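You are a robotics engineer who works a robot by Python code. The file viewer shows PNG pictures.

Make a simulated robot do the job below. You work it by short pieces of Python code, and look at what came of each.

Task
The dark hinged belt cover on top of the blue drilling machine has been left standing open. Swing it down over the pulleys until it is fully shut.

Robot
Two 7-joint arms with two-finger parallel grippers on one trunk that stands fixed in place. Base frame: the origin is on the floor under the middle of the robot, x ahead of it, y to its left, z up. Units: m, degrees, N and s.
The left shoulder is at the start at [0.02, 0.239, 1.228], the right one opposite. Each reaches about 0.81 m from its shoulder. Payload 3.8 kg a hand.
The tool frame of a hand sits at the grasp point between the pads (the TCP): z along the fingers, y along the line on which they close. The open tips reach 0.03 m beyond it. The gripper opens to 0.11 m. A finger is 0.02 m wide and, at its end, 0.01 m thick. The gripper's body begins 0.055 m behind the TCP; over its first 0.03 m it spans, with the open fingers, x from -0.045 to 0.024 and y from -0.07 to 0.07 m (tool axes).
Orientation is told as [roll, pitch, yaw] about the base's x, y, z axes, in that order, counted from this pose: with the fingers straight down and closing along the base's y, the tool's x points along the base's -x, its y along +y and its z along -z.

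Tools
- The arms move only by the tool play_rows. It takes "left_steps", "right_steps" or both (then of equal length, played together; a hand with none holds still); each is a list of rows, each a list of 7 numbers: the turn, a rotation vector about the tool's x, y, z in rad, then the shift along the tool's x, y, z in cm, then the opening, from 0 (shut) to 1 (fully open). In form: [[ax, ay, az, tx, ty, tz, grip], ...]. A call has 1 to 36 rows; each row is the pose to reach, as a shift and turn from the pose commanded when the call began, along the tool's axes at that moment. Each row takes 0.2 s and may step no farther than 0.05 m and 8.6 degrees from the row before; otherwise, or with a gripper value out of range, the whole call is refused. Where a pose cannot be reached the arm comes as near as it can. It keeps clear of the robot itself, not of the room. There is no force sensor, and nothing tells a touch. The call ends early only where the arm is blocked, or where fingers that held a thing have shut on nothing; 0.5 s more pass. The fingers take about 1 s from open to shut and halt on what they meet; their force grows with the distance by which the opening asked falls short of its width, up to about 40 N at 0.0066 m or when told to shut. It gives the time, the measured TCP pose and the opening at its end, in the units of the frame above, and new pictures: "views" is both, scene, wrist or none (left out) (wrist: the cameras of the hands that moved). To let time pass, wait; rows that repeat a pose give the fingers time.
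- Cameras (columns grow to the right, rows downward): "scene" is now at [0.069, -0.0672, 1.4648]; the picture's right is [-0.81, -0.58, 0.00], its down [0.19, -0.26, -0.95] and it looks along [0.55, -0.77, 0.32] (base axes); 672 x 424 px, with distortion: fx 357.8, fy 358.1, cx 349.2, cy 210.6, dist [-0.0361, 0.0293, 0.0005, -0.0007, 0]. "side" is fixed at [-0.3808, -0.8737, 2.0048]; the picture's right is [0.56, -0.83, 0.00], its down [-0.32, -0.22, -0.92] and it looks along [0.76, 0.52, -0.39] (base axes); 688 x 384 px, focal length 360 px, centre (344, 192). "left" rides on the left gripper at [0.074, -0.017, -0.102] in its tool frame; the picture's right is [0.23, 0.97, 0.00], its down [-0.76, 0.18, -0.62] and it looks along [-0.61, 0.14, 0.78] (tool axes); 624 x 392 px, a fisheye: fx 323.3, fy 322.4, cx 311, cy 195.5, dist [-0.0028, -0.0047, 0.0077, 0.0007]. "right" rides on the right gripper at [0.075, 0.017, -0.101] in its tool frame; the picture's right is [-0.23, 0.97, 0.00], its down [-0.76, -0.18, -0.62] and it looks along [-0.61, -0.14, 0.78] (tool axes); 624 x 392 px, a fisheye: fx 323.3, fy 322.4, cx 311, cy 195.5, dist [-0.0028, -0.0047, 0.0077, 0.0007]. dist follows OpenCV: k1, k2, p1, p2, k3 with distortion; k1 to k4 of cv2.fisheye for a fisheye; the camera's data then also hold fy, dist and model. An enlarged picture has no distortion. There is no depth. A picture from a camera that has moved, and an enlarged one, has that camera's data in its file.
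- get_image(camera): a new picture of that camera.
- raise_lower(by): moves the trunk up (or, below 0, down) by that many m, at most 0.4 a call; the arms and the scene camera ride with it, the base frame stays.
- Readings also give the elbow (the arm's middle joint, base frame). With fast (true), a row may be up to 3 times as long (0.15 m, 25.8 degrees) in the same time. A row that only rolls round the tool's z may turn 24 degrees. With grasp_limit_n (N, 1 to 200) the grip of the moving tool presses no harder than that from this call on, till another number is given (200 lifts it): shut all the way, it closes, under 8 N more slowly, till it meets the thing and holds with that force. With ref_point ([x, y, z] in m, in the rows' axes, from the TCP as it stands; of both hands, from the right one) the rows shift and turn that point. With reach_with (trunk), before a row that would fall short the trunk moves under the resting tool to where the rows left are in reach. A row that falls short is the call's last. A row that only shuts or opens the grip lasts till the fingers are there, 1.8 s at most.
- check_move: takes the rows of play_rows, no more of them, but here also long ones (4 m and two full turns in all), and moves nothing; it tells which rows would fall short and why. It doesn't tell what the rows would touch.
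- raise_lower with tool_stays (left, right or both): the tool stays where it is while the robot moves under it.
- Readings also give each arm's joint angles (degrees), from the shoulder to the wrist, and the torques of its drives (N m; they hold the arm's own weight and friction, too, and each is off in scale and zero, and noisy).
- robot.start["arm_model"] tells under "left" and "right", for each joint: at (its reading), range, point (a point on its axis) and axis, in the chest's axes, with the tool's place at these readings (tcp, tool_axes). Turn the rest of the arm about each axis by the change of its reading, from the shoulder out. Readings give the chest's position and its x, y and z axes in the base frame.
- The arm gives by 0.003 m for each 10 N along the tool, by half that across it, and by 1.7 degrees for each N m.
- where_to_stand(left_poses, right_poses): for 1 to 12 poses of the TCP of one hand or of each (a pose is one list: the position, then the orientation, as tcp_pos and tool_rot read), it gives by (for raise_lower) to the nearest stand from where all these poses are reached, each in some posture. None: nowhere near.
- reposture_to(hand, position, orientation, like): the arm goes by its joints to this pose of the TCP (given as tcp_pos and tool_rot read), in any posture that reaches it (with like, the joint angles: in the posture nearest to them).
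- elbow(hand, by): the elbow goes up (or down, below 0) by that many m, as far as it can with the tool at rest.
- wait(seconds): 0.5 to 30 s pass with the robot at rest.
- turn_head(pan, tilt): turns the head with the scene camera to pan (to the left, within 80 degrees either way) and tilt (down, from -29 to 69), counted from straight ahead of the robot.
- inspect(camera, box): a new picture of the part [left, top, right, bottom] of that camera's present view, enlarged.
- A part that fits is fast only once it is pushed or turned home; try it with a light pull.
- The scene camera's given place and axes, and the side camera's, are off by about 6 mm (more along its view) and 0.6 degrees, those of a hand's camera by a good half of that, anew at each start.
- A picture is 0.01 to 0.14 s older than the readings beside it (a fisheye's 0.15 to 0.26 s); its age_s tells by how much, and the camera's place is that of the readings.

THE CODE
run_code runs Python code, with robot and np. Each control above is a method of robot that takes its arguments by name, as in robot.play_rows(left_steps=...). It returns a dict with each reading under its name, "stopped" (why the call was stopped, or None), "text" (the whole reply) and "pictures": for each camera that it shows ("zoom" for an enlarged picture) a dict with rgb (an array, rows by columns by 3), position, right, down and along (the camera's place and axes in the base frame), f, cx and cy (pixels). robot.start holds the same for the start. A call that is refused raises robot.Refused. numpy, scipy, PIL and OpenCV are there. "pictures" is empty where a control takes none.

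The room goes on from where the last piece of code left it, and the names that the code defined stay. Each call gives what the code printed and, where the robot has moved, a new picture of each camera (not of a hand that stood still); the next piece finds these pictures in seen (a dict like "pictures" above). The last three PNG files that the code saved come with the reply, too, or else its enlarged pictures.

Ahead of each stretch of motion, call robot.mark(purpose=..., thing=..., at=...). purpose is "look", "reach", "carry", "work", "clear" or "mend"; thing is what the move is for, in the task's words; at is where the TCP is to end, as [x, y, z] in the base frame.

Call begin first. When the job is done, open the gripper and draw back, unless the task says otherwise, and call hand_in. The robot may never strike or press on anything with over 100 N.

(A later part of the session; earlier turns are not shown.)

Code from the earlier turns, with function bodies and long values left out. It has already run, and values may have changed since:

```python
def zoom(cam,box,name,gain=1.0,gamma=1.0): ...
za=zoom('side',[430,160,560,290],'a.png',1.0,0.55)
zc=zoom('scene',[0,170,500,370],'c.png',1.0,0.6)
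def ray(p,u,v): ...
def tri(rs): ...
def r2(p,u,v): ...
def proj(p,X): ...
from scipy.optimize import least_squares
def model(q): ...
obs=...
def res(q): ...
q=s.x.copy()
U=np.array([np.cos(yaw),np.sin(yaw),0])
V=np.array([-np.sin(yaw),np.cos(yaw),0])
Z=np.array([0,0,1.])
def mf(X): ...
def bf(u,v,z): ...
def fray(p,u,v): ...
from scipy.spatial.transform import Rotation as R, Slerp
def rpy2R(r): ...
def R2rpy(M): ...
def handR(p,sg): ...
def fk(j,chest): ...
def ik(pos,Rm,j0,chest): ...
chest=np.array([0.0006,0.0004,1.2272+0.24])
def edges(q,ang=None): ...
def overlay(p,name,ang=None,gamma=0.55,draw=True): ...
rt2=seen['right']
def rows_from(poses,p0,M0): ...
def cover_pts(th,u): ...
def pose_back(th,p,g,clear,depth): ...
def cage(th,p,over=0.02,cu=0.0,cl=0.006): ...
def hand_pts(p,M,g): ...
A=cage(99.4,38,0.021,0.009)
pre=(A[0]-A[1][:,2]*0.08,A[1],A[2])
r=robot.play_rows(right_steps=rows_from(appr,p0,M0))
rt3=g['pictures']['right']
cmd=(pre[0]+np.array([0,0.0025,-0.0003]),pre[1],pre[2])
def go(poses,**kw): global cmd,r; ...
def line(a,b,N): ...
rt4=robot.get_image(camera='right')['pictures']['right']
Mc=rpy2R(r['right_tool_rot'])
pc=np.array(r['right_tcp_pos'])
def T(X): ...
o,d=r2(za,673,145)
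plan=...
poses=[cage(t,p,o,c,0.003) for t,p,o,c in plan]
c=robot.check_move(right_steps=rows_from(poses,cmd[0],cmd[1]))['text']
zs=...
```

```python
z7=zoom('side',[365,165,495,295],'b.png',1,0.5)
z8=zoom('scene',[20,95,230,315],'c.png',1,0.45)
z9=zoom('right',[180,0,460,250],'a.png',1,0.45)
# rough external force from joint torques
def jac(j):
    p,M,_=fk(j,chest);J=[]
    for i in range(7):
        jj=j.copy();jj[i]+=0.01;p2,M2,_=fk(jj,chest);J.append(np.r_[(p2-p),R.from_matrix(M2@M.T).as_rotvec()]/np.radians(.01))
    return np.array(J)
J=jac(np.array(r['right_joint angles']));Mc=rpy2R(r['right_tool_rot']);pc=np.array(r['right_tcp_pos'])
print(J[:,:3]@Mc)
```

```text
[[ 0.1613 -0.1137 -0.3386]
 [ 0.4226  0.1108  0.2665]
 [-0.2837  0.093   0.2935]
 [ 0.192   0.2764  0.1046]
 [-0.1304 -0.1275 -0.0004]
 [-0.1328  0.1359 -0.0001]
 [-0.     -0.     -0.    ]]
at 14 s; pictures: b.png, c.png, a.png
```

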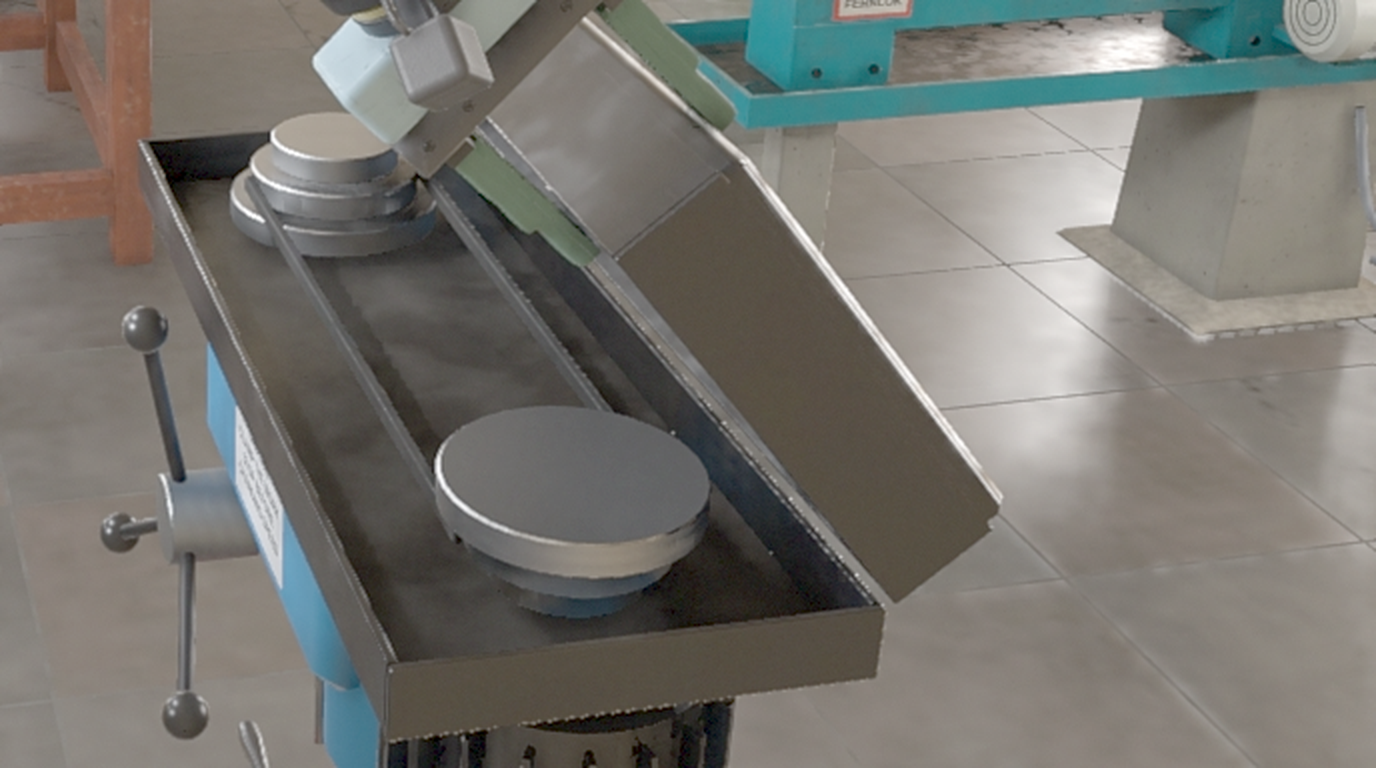

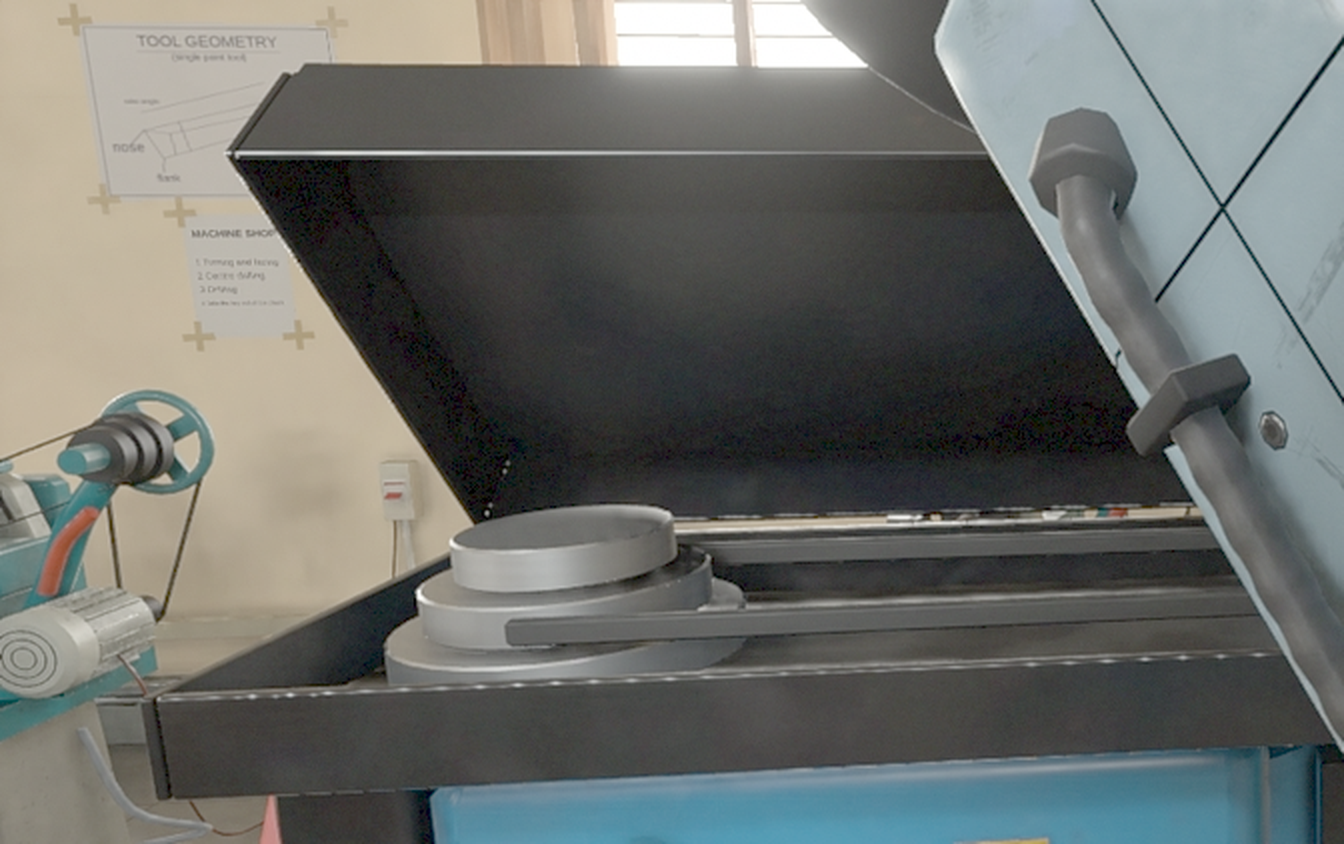

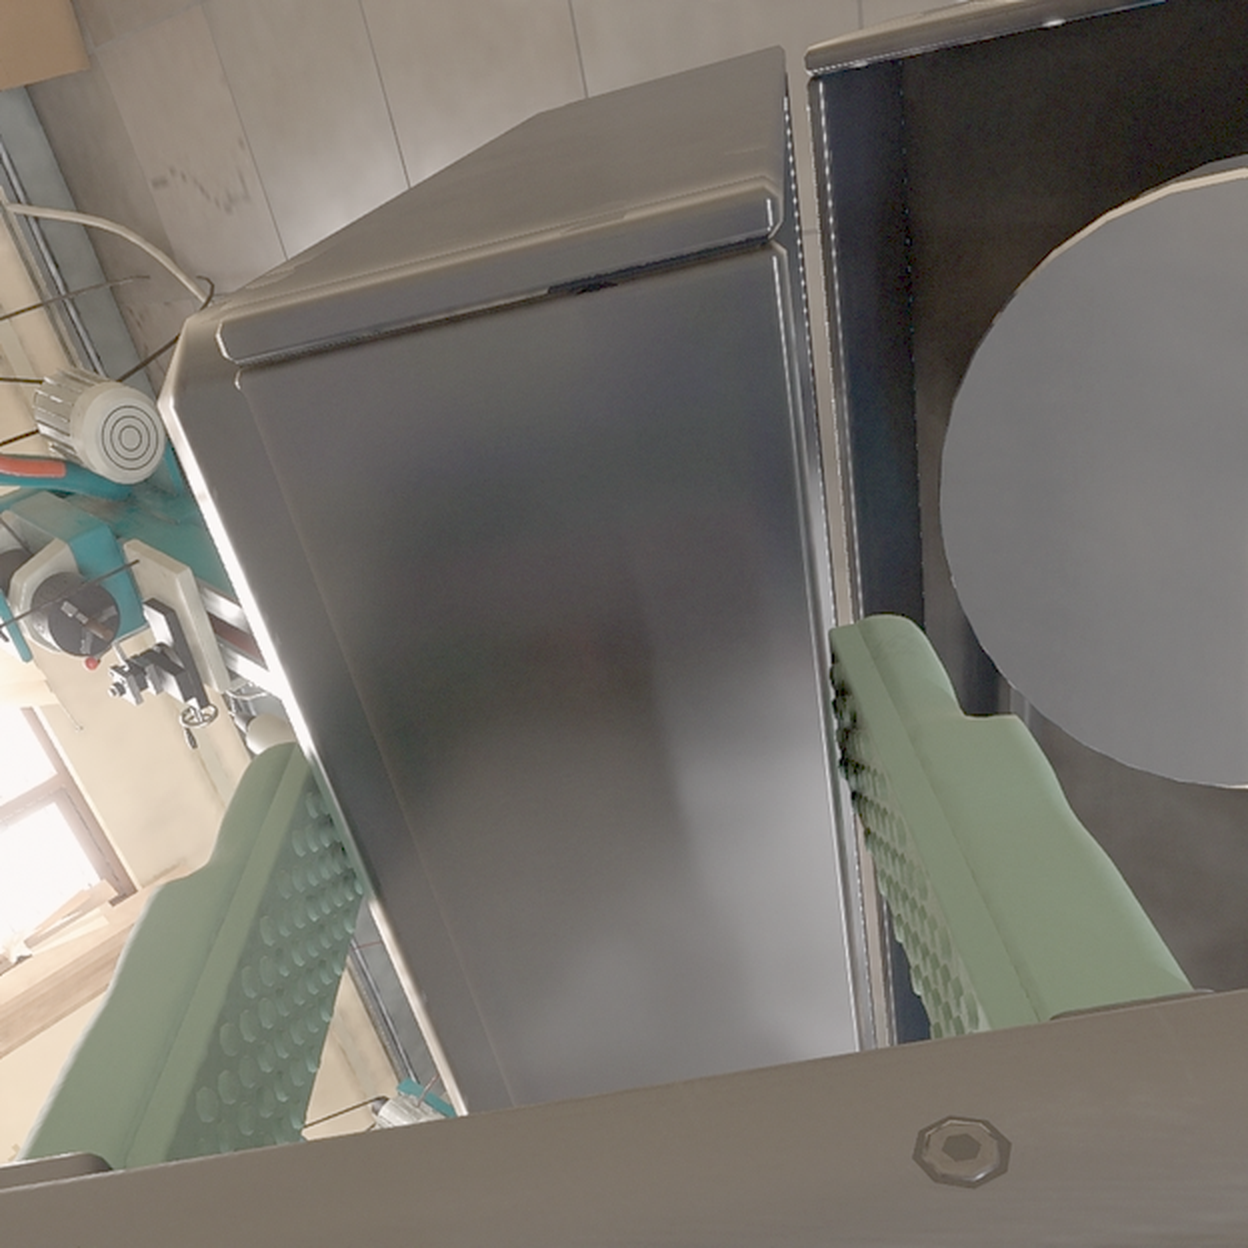

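```python
def camfix(p,c):
    B=np.c_[p['right'],p['down'],p['along']];B2=B@R.from_rotvec(c[3:]).as_matrix()
    d=dict(p);d['position']=p['position']+B@c[:3];d['right'],d['down'],d['along']=B2.T;return d
# (camera, kind, state, key, u, v, sigma px)
ob=[(p,0 if p is not zc else 1,0,k,u,v,3) for p,k,u,v in obs if 'back' not in k]
ob+=[(z7,0,1,'cn_top',616,262,3),(z7,0,1,'cn_h',896,604,3),(z7,0,1,'tn_h',885,606,3),(z7,0,1,'tn_hb',878,677,3),(z7,0,1,'tn_f',388,665,3),(z7,0,1,'tn_fb',387,742,3),(z7,0,1,'tf_f',138,141,3),(z7,0,1,'cn_topback',742,152,4),(z7,0,1,'cn_hback',1009,505,4),
(z8,1,1,'cf_top',226,154,3),(z8,1,1,'tf_f',144,698,3),(z8,1,1,'tf_fb',158,801,3),
(z9,2,1,'cn_top',779,178,8),(z9,2,1,'cn_h',783,44,5),(z9,2,1,'tn_h',804,53,5),(z9,2,1,'cn_topback',135,328,12),
(rt4,2,0,'cn_top',548,93,6),(rt3,2,0,'cn_top',573,27,5),(rt2,2,0,'tn_f',741,341,4),(rt2,2,0,'tn_fb',732,300,4)]
tipU=pc+Mc@[.01,-.0316,.031];tipL=pc+Mc@[.01,.0316,.031]
tips=[(z7,0,tipU,722,131,6),(z7,0,tipL,600,252,6),(z9,2,tipL,830,628,10)]
def res2(x):
    qq=x[:11].copy();ms=[model(qq)];qq=qq.copy();qq[7]=x[11];ms.append(model(qq));C=x[12:].reshape(3,6);rr=[]
    for p,ci,st,k,u,v,sg in ob: rr+=list((proj(camfix(p,C[ci]),ms[st][k])[0]*2+.5-[u,v])/sg)
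    for p,ci,X,u,v,sg in tips: rr+=list((proj(camfix(p,C[ci]),X)[0]*2+.5-[u,v])/sg)
    for ci,k in enumerate((1,1,.6)): rr+=list(C[ci]/(k*np.array([.004,.004,.006,.006,.006,.006])))
    return np.array(rr)
s2=least_squares(res2,np.r_[q,np.radians(50),np.zeros(18)],loss='soft_l1')
x=s2.x;print(x[:11],np.degrees(x[[3,7,11]]));print(x[12:].reshape(3,6));print(res2(x).round(1))
q2=x[:11].copy();q2[7]=x[11]
for k,v in model(q2).items():print(k,mf(v),Mc.T@(v-pc))
```

```text
[ 0.3796 -0.707   1.5093  0.7874  0.5613  0.2097  0.058   1.7503  0.0339
  0.0029  0.005 ] [ 45.1153 100.2844  50.898 ]
[[ 0.0003  0.0024 -0.0051  0.003  -0.0017  0.0045]
 [-0.0023  0.0011 -0.0004 -0.0045 -0.003   0.0007]
 [-0.0011  0.0036  0.0007 -0.0007 -0.0076 -0.0076]]
[ 0.5  0.6  1.  -0.5  0.1 -0.1 -1.1 -0.2 -0.9 -1.6 -0.4  0.1 -0.4  0.3
  1.1  0.1 -0.3  0.3  0.9 -1.4 -0.6 -0.3  0.  -0.4  0.1 -0.3 -0.2 -2.4
  0.7  0.7 -0.3  0.1  0.3  1.7 -0.3 -0.2 -0.1 -0.3 -0.2  1.7  0.2  0.5
  3.4  0.  -1.3  0.4 -0.2  0.2  0.6  0.1 -2.9  1.1 -2.  -2.2 -0.5  1.3
  0.2 -0.   2.3 -2.5  0.2 -0.1  0.   0.4 -0.5  0.2  0.3 -0.7 -0.2  0.3
  0.1  0.6 -0.9  0.5 -0.3  0.7 -0.6  0.3 -0.1 -0.7 -0.5  0.1 -0.5  1.5
  0.2 -0.2 -2.1 -2.1]
cn_top [0.0025 0.1321 1.672 ] [0.0583 0.0289 0.0078]
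cf_top [0.5638 0.1318 1.672 ] [-0.503   0.0297  0.0084]
cn_h [ 0.0024 -0.0002  1.5093] [0.0585 0.0526 0.2162]
cf_h [ 0.5637 -0.0005  1.5093] [-0.5028  0.0534  0.2167]
cn_topback [0.0025 0.0871 1.7086] [ 0.0582 -0.0288  0.0144]
cn_hback [ 0.0024 -0.0452  1.5459] [ 0.0585 -0.005   0.2227]
tn_h [0.0024 0.0028 1.5042] [0.0585 0.0583 0.2176]
tf_h [0.5637 0.0025 1.5042] [-0.5027  0.0591  0.2182]
tn_hb [0.0024 0.0028 1.4704] [0.0586 0.0825 0.2413]
tf_f [0.5638 0.2122 1.5042] [-0.5027  0.2058  0.0683]
tn_f [0.0025 0.2125 1.5042] [0.0586 0.205  0.0678]
tn_fb [0.0025 0.2125 1.4704] [0.0587 0.2292 0.0915]
tf_fb [0.5638 0.2122 1.4704] [-0.5026  0.23    0.0921]
at 14 s; pictures: none, as the robot has not moved
```

```python
q=x[:11].copy();q[6]=0.060;q[2]=1.510
UH=0.0576
ths=[49,47,44,41,38,35,32,29,26,23,20,17,14.5,13,12]
poses=[]
for t in ths:
    f=(50-t)/38
    poses.append(cage(t,45-5*f,0.019-0.005*f,0.0,0.007))
print([round(float(x[2])*.11,4) for x in poses]);print([mf(p[0]) for p in (cmd,poses[0],poses[1],poses[-1])])
c=robot.check_move(right_steps=rows_from(poses,cmd[0],cmd[1]))['text'];print(c)
if c.startswith('every'):
    robot.mark(purpose='work',thing='belt cover',at=list(poses[-1][0]))
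    go(poses)
    zs=zoom('side',[320,150,480,310],'b.png',1,0.55)
    rt6=robot.get_image(camera='right')['pictures']['right'];overlay(rt6,'a.png',12)
```

```text
[0.0671, 0.0671, 0.0671, 0.0679, 0.0689, 0.07, 0.0712, 0.0725, 0.0739, 0.0754, 0.0771, 0.0789, 0.0806, 0.0817, 0.0824]
[array([0.06  , 0.118 , 1.6922]), array([0.0601, 0.1237, 1.6917]), array([0.0601, 0.1306, 1.6884]), array([0.0601, 0.1952, 1.5901])]
every row is in reach
stopped None
time_s: 17.9
right_tcp_pos: [0.2801, -0.5279, 1.5921]
right_tool_rot: [-50.5, 0.0, 45.2]
right_grip_width: 0.0823
right_joint angles: [112.0, -14.8, 55.0, 123.7, 96.8, 92.4, 21.4]
right_joint torques: [9.81, -0.12, -3.31, -3.37, 0.33, -0.04, 0.01]
right_elbow: [0.3063, -0.1768, 1.6034]
right joints allow a turn about the tool's z of: [150.0, -190.0]
trunk travel left (down, up): [-0.565, 0.005]
chest position: [-0.001, 0.0008, 1.468]
chest axes: [[1.0, 0.0, 0.0004], [0.0, 1.0, -0.0005], [-0.0004, 0.0005, 1.0]]
head pan, tilt: [-52.0, 10.0]
err [-0.001   0.0015  0.002 ]
at 18 s; pictures: scene, right, side, b.png, a.png
```

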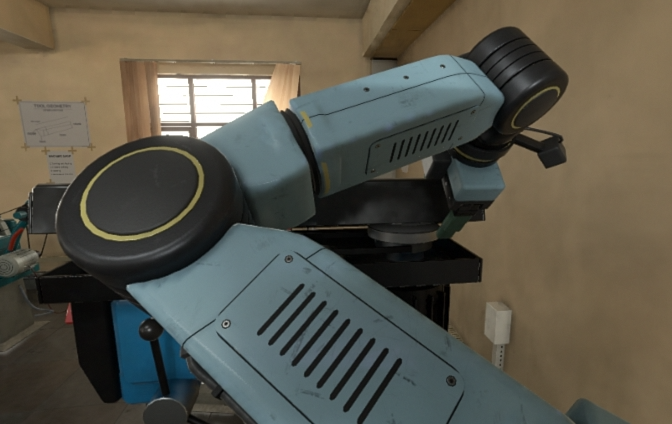

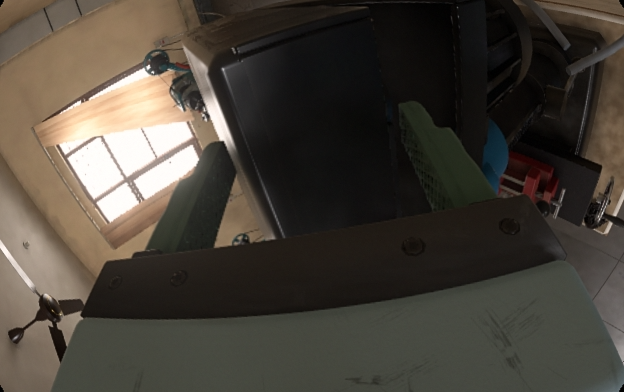

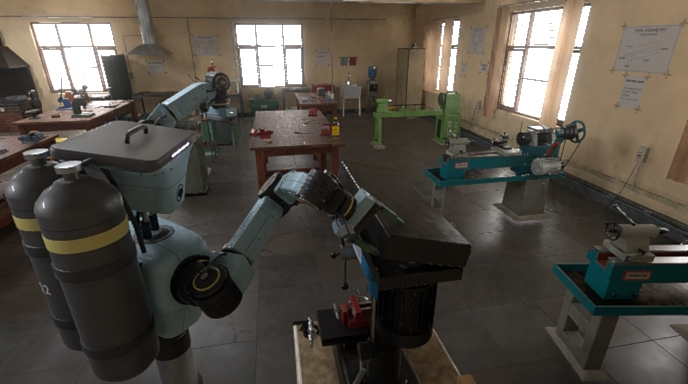

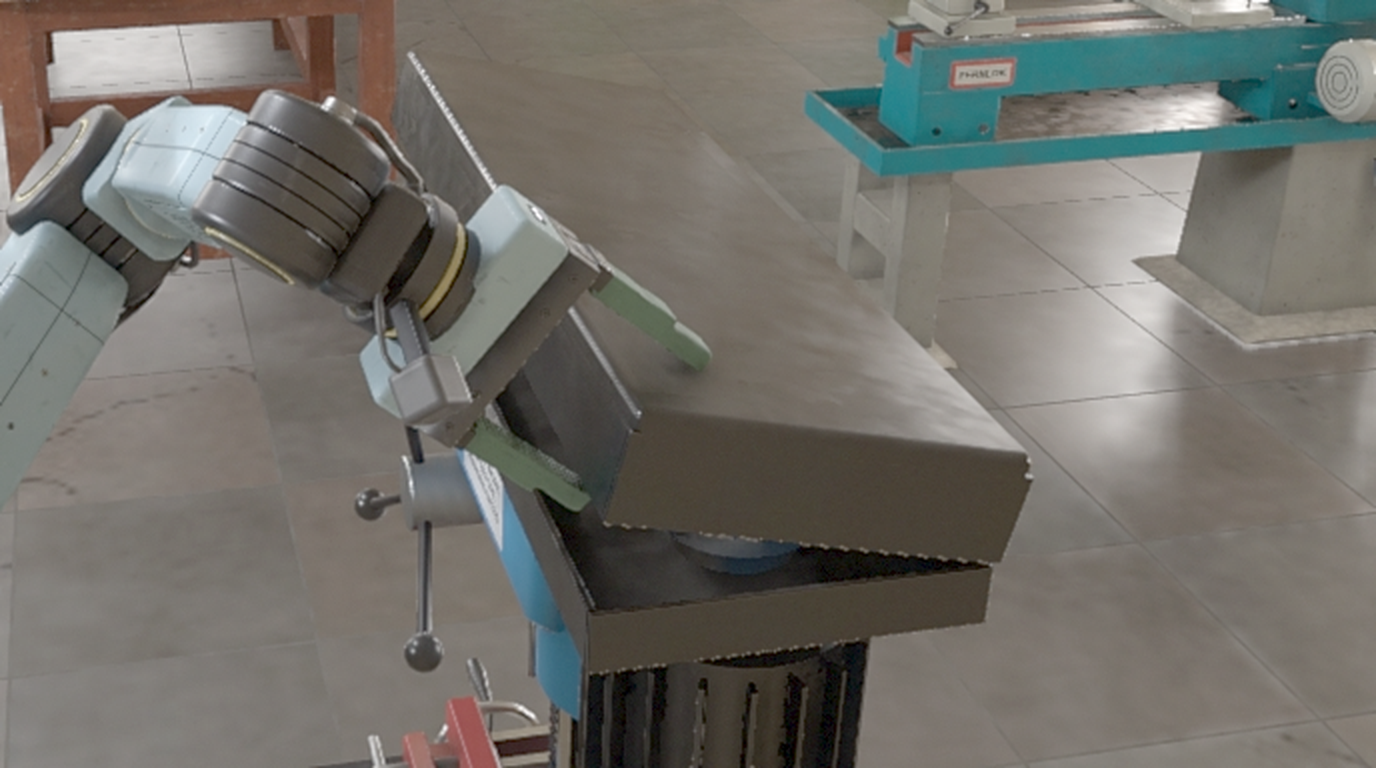

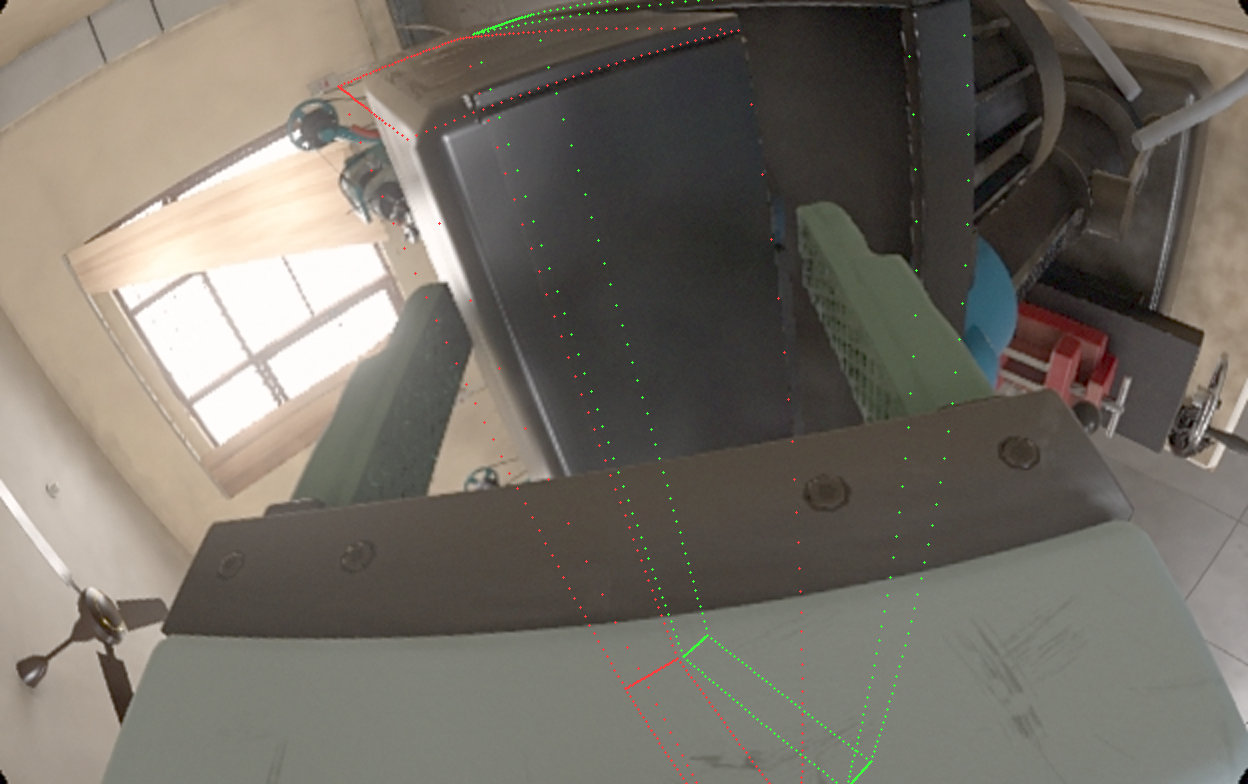

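```python
def en(th):
    th=np.radians(th);return np.cos(th)*V+np.sin(th)*Z,-np.sin(th)*V+np.cos(th)*Z
H0=q[:3]+UH*U
tip=cmd[0]+cmd[1]@[0,-cmd[2]*.055,.03];e,n=en(12);re,rn=(tip-H0)@e,(tip-H0)@n;print(re,rn)
def press(th,p,g):
    e,n=en(th);M=handR(p,-1);return H0+re*e+rn*n-M@[0,-g/2,.03],M,g/.11
plan=[(11.5,41,.086),(10.5,42.5,.091),(9.3,44,.096),(8,45.5,.100),(6.3,46.5,.102),(4.5,47,.102),(2.8,47,.102),(1.2,47,.102),(0,47,.102),(-1,47,.102),(-1.8,47,.102),(-2.4,47,.102)]
poses=[press(*a) for a in plan]
for p,M,g in poses:print(mf(p+M@[0,g*.055,.03])[1:],mf(p+M@[0,g*.055+.01,.03])[1:])
c=robot.check_move(right_steps=rows_from(poses,cmd[0],cmd[1]))['text'];print(c)
if c.startswith('every'):
    robot.mark(purpose='work',thing='belt cover',at=list(poses[-1][0]))
    go(poses)
    zs=zoom('side',[355,225,485,300],'b.png',1,0.55)
    rt7=robot.get_image(camera='right')['pictures']['right'];overlay(rt7,'a.png',0)
```

```text
0.16192512670913226 0.06000000504957851
[0.203  1.5362] [0.2095 1.5286]
[0.2096 1.5314] [0.2163 1.524 ]
[0.2166 1.5263] [0.2236 1.5191]
[0.2232 1.5219] [0.2303 1.5149]
[0.2282 1.5172] [0.2354 1.5103]
[0.2311 1.513 ] [0.2385 1.5061]
[0.2332 1.5083] [0.2405 1.5015]
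[0.2351 1.5038] [0.2424 1.497 ]
[0.2364 1.5004] [0.2437 1.4936]
[0.2374 1.4976] [0.2447 1.4908]
[0.2382 1.4953] [0.2455 1.4885]
[0.2387 1.4936] [0.246  1.4868]
every row is in reach
stopped None
time_s: 20.6
right_tcp_pos: [0.2627, -0.512, 1.5537]
right_tool_rot: [-43.9, -0.2, 45.1]
right_grip_width: 0.1038
right_joint angles: [110.0, -15.9, 55.6, 128.7, 91.9, 94.5, 17.9]
right_joint torques: [8.36, -0.25, -2.34, -1.23, -1.02, 0.58, -0.05]
right_elbow: [0.3138, -0.1737, 1.5921]
right joints allow a turn about the tool's z of: [150.0, -190.0]
trunk travel left (down, up): [-0.565, 0.005]
chest position: [-0.001, 0.0004, 1.4676]
chest axes: [[1.0, 0.0, -0.0001], [0.0, 1.0, 0.0], [0.0001, 0.0, 1.0]]
head pan, tilt: [-52.0, 10.0]
err [-0.0019 -0.0016  0.0034]
at 21 s; pictures: scene, right, side, b.png, a.png
```

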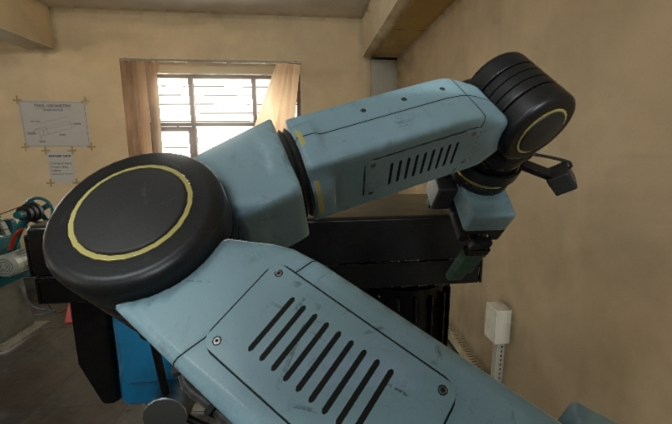

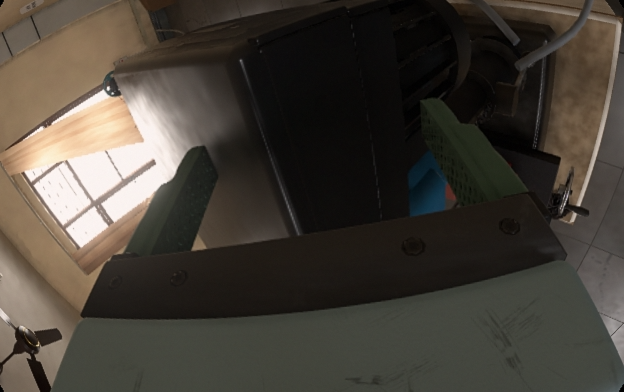

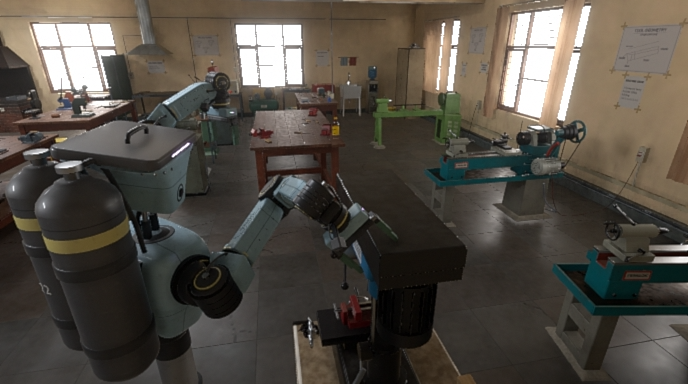

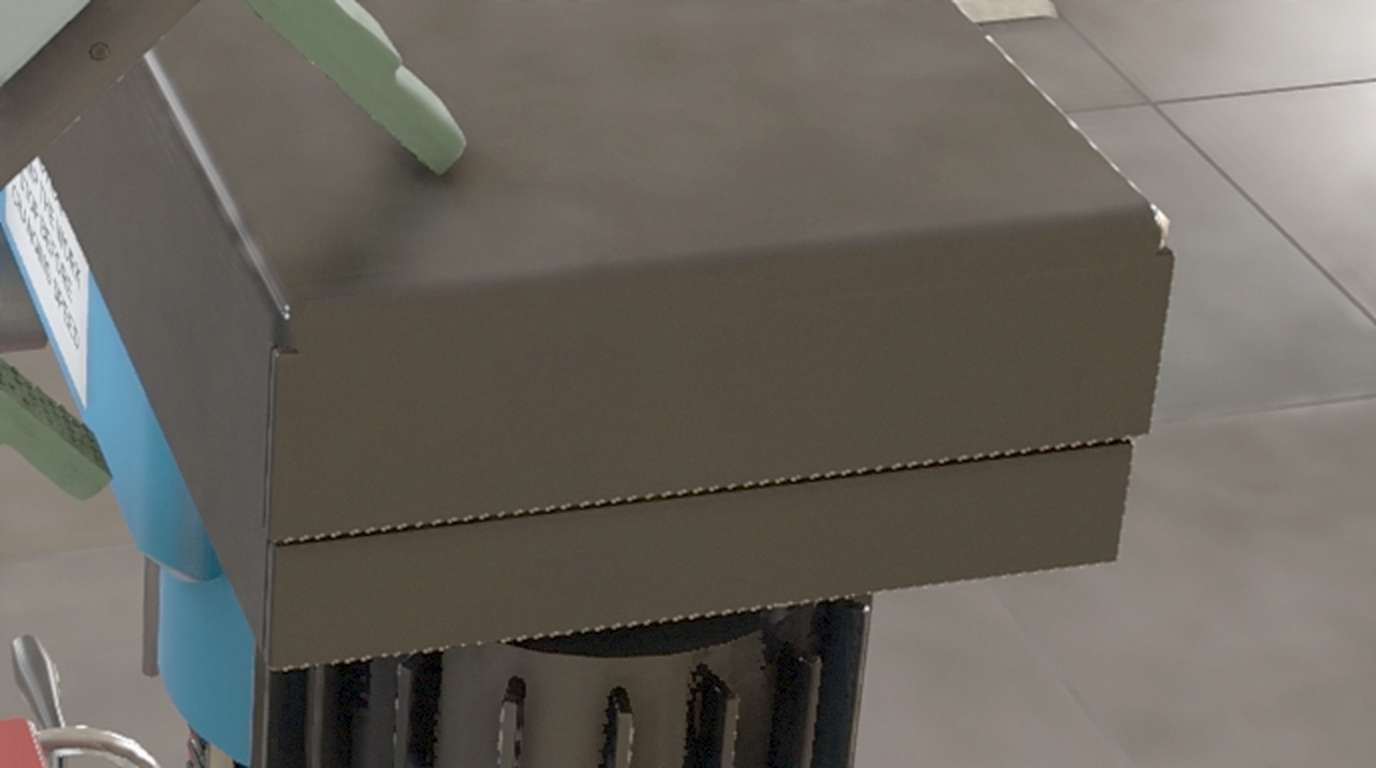

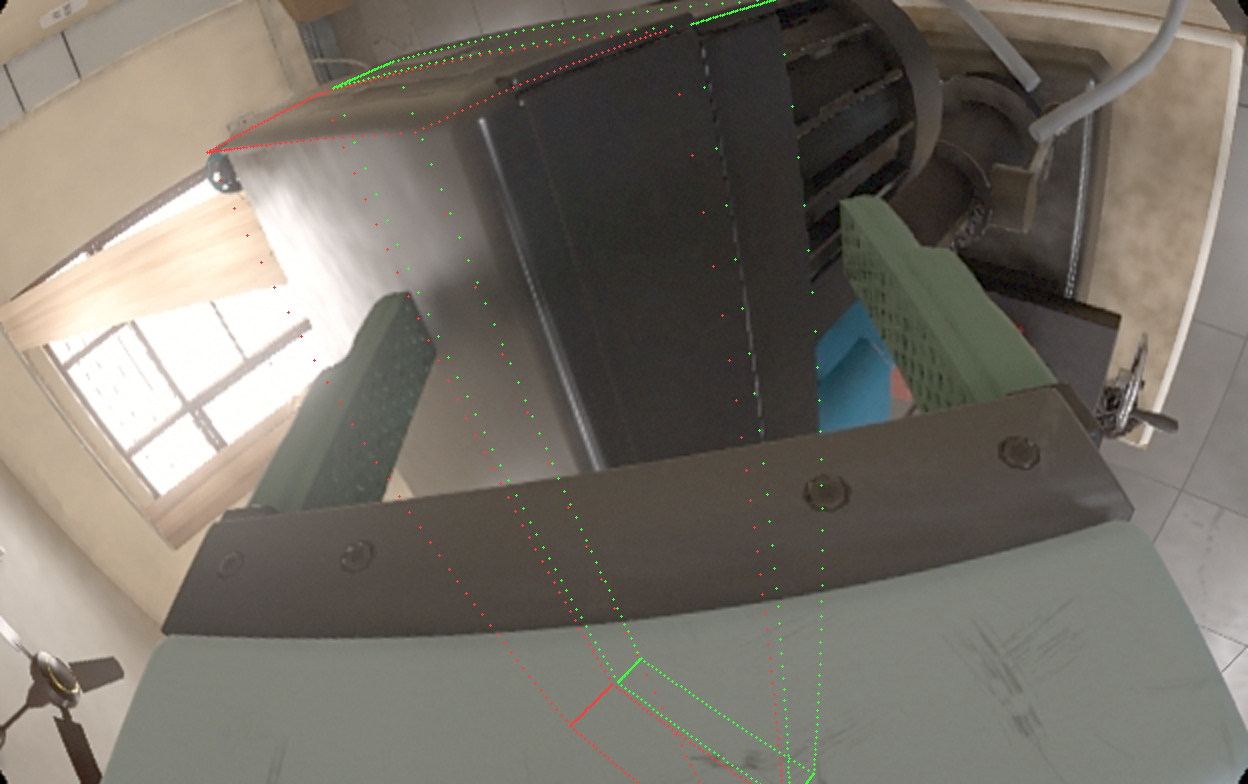

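```python
end=(bf(0.0,0.265,1.675),handR(52,-1),1.0)
poses=line(cmd,end,8)
c=robot.check_move(right_steps=rows_from(poses,cmd[0],cmd[1]))['text'];print(c)
if c.startswith('every'):
    robot.mark(purpose='clear',thing='belt cover',at=list(end[0]))
    go(poses)
    zs=zoom('side',[355,225,485,300],'b.png',1,0.55)
    zt=zoom('scene',[0,150,520,340],'a.png',1,0.5)
```

```text
every row is in reach
stopped None
time_s: 22.7
right_tcp_pos: [0.1894, -0.522, 1.6754]
right_tool_rot: [-38.1, -0.1, 45.2]
right_grip_width: 0.1075
right_joint angles: [130.7, -8.5, 48.5, 106.6, 71.3, 101.6, 20.1]
right_joint torques: [8.31, -2.07, -4.14, -4.13, 0.7, -0.18, -0.05]
right_elbow: [0.2526, -0.2139, 1.6904]
right joints allow a turn about the tool's z of: [150.0, -210.0]
trunk travel left (down, up): [-0.565, 0.005]
chest position: [-0.0008, 0.0001, 1.4678]
chest axes: [[1.0, 0.0, -0.0002], [0.0, 1.0, 0.0002], [0.0002, -0.0002, 1.0]]
head pan, tilt: [-52.0, 10.0]
err [-0.0007  0.0002  0.0004]
at 23 s; pictures: scene, right, side, b.png, a.png
```

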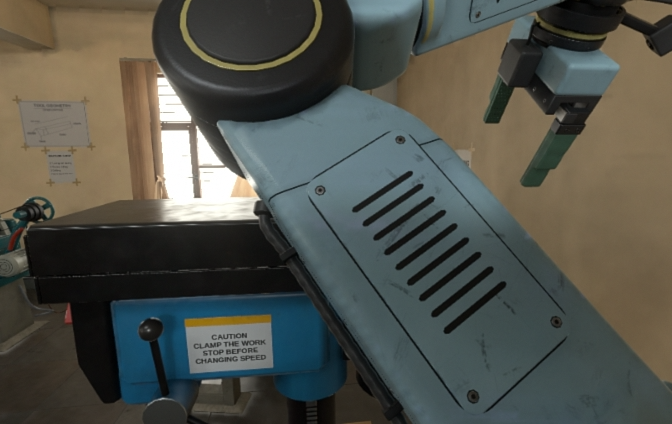

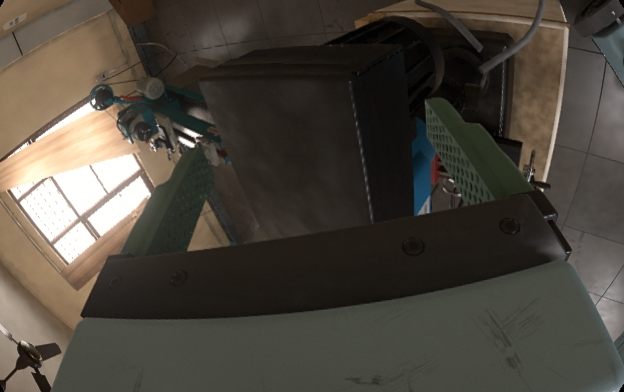

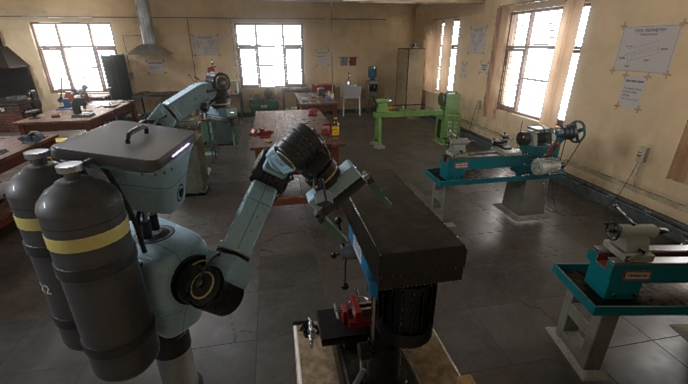

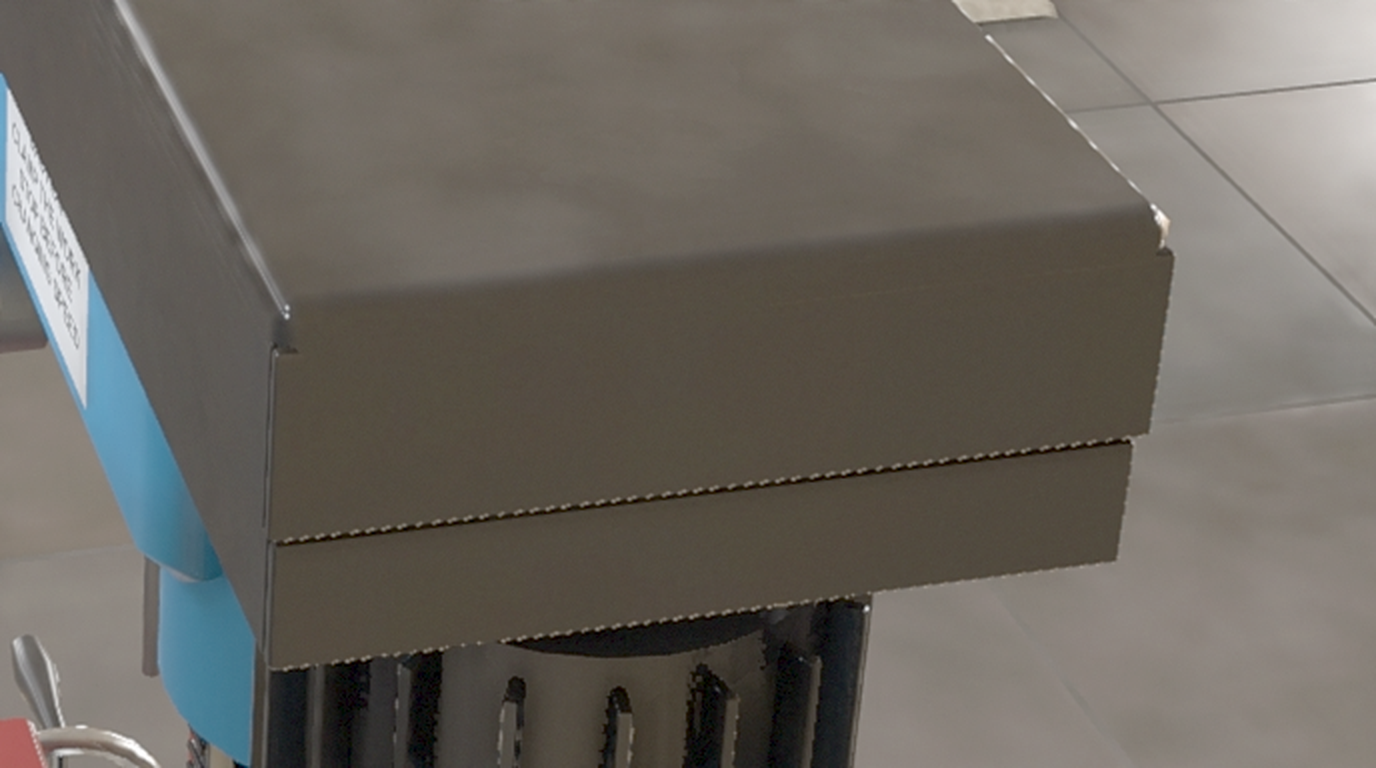

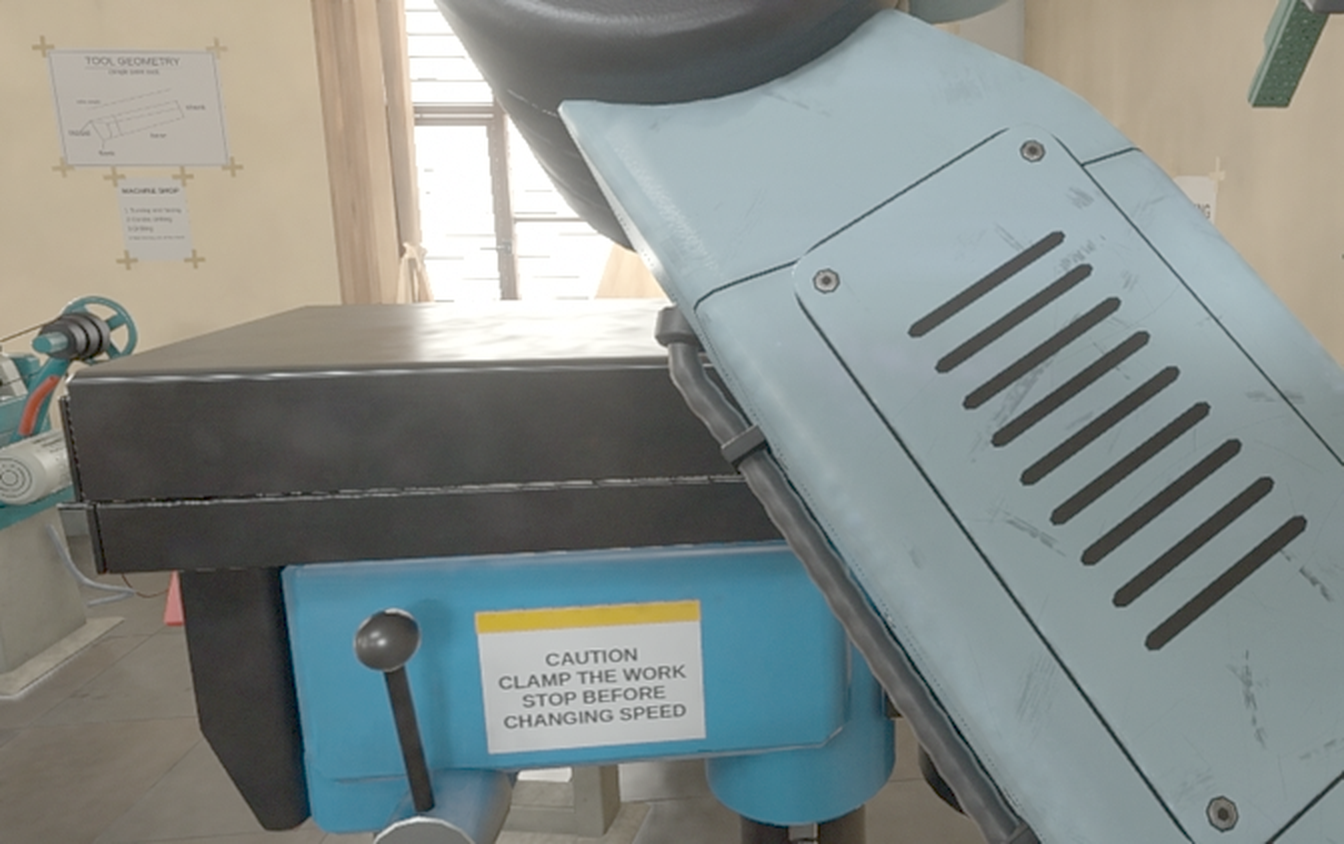

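Request:
hand_in()

```text
Handed in.
```

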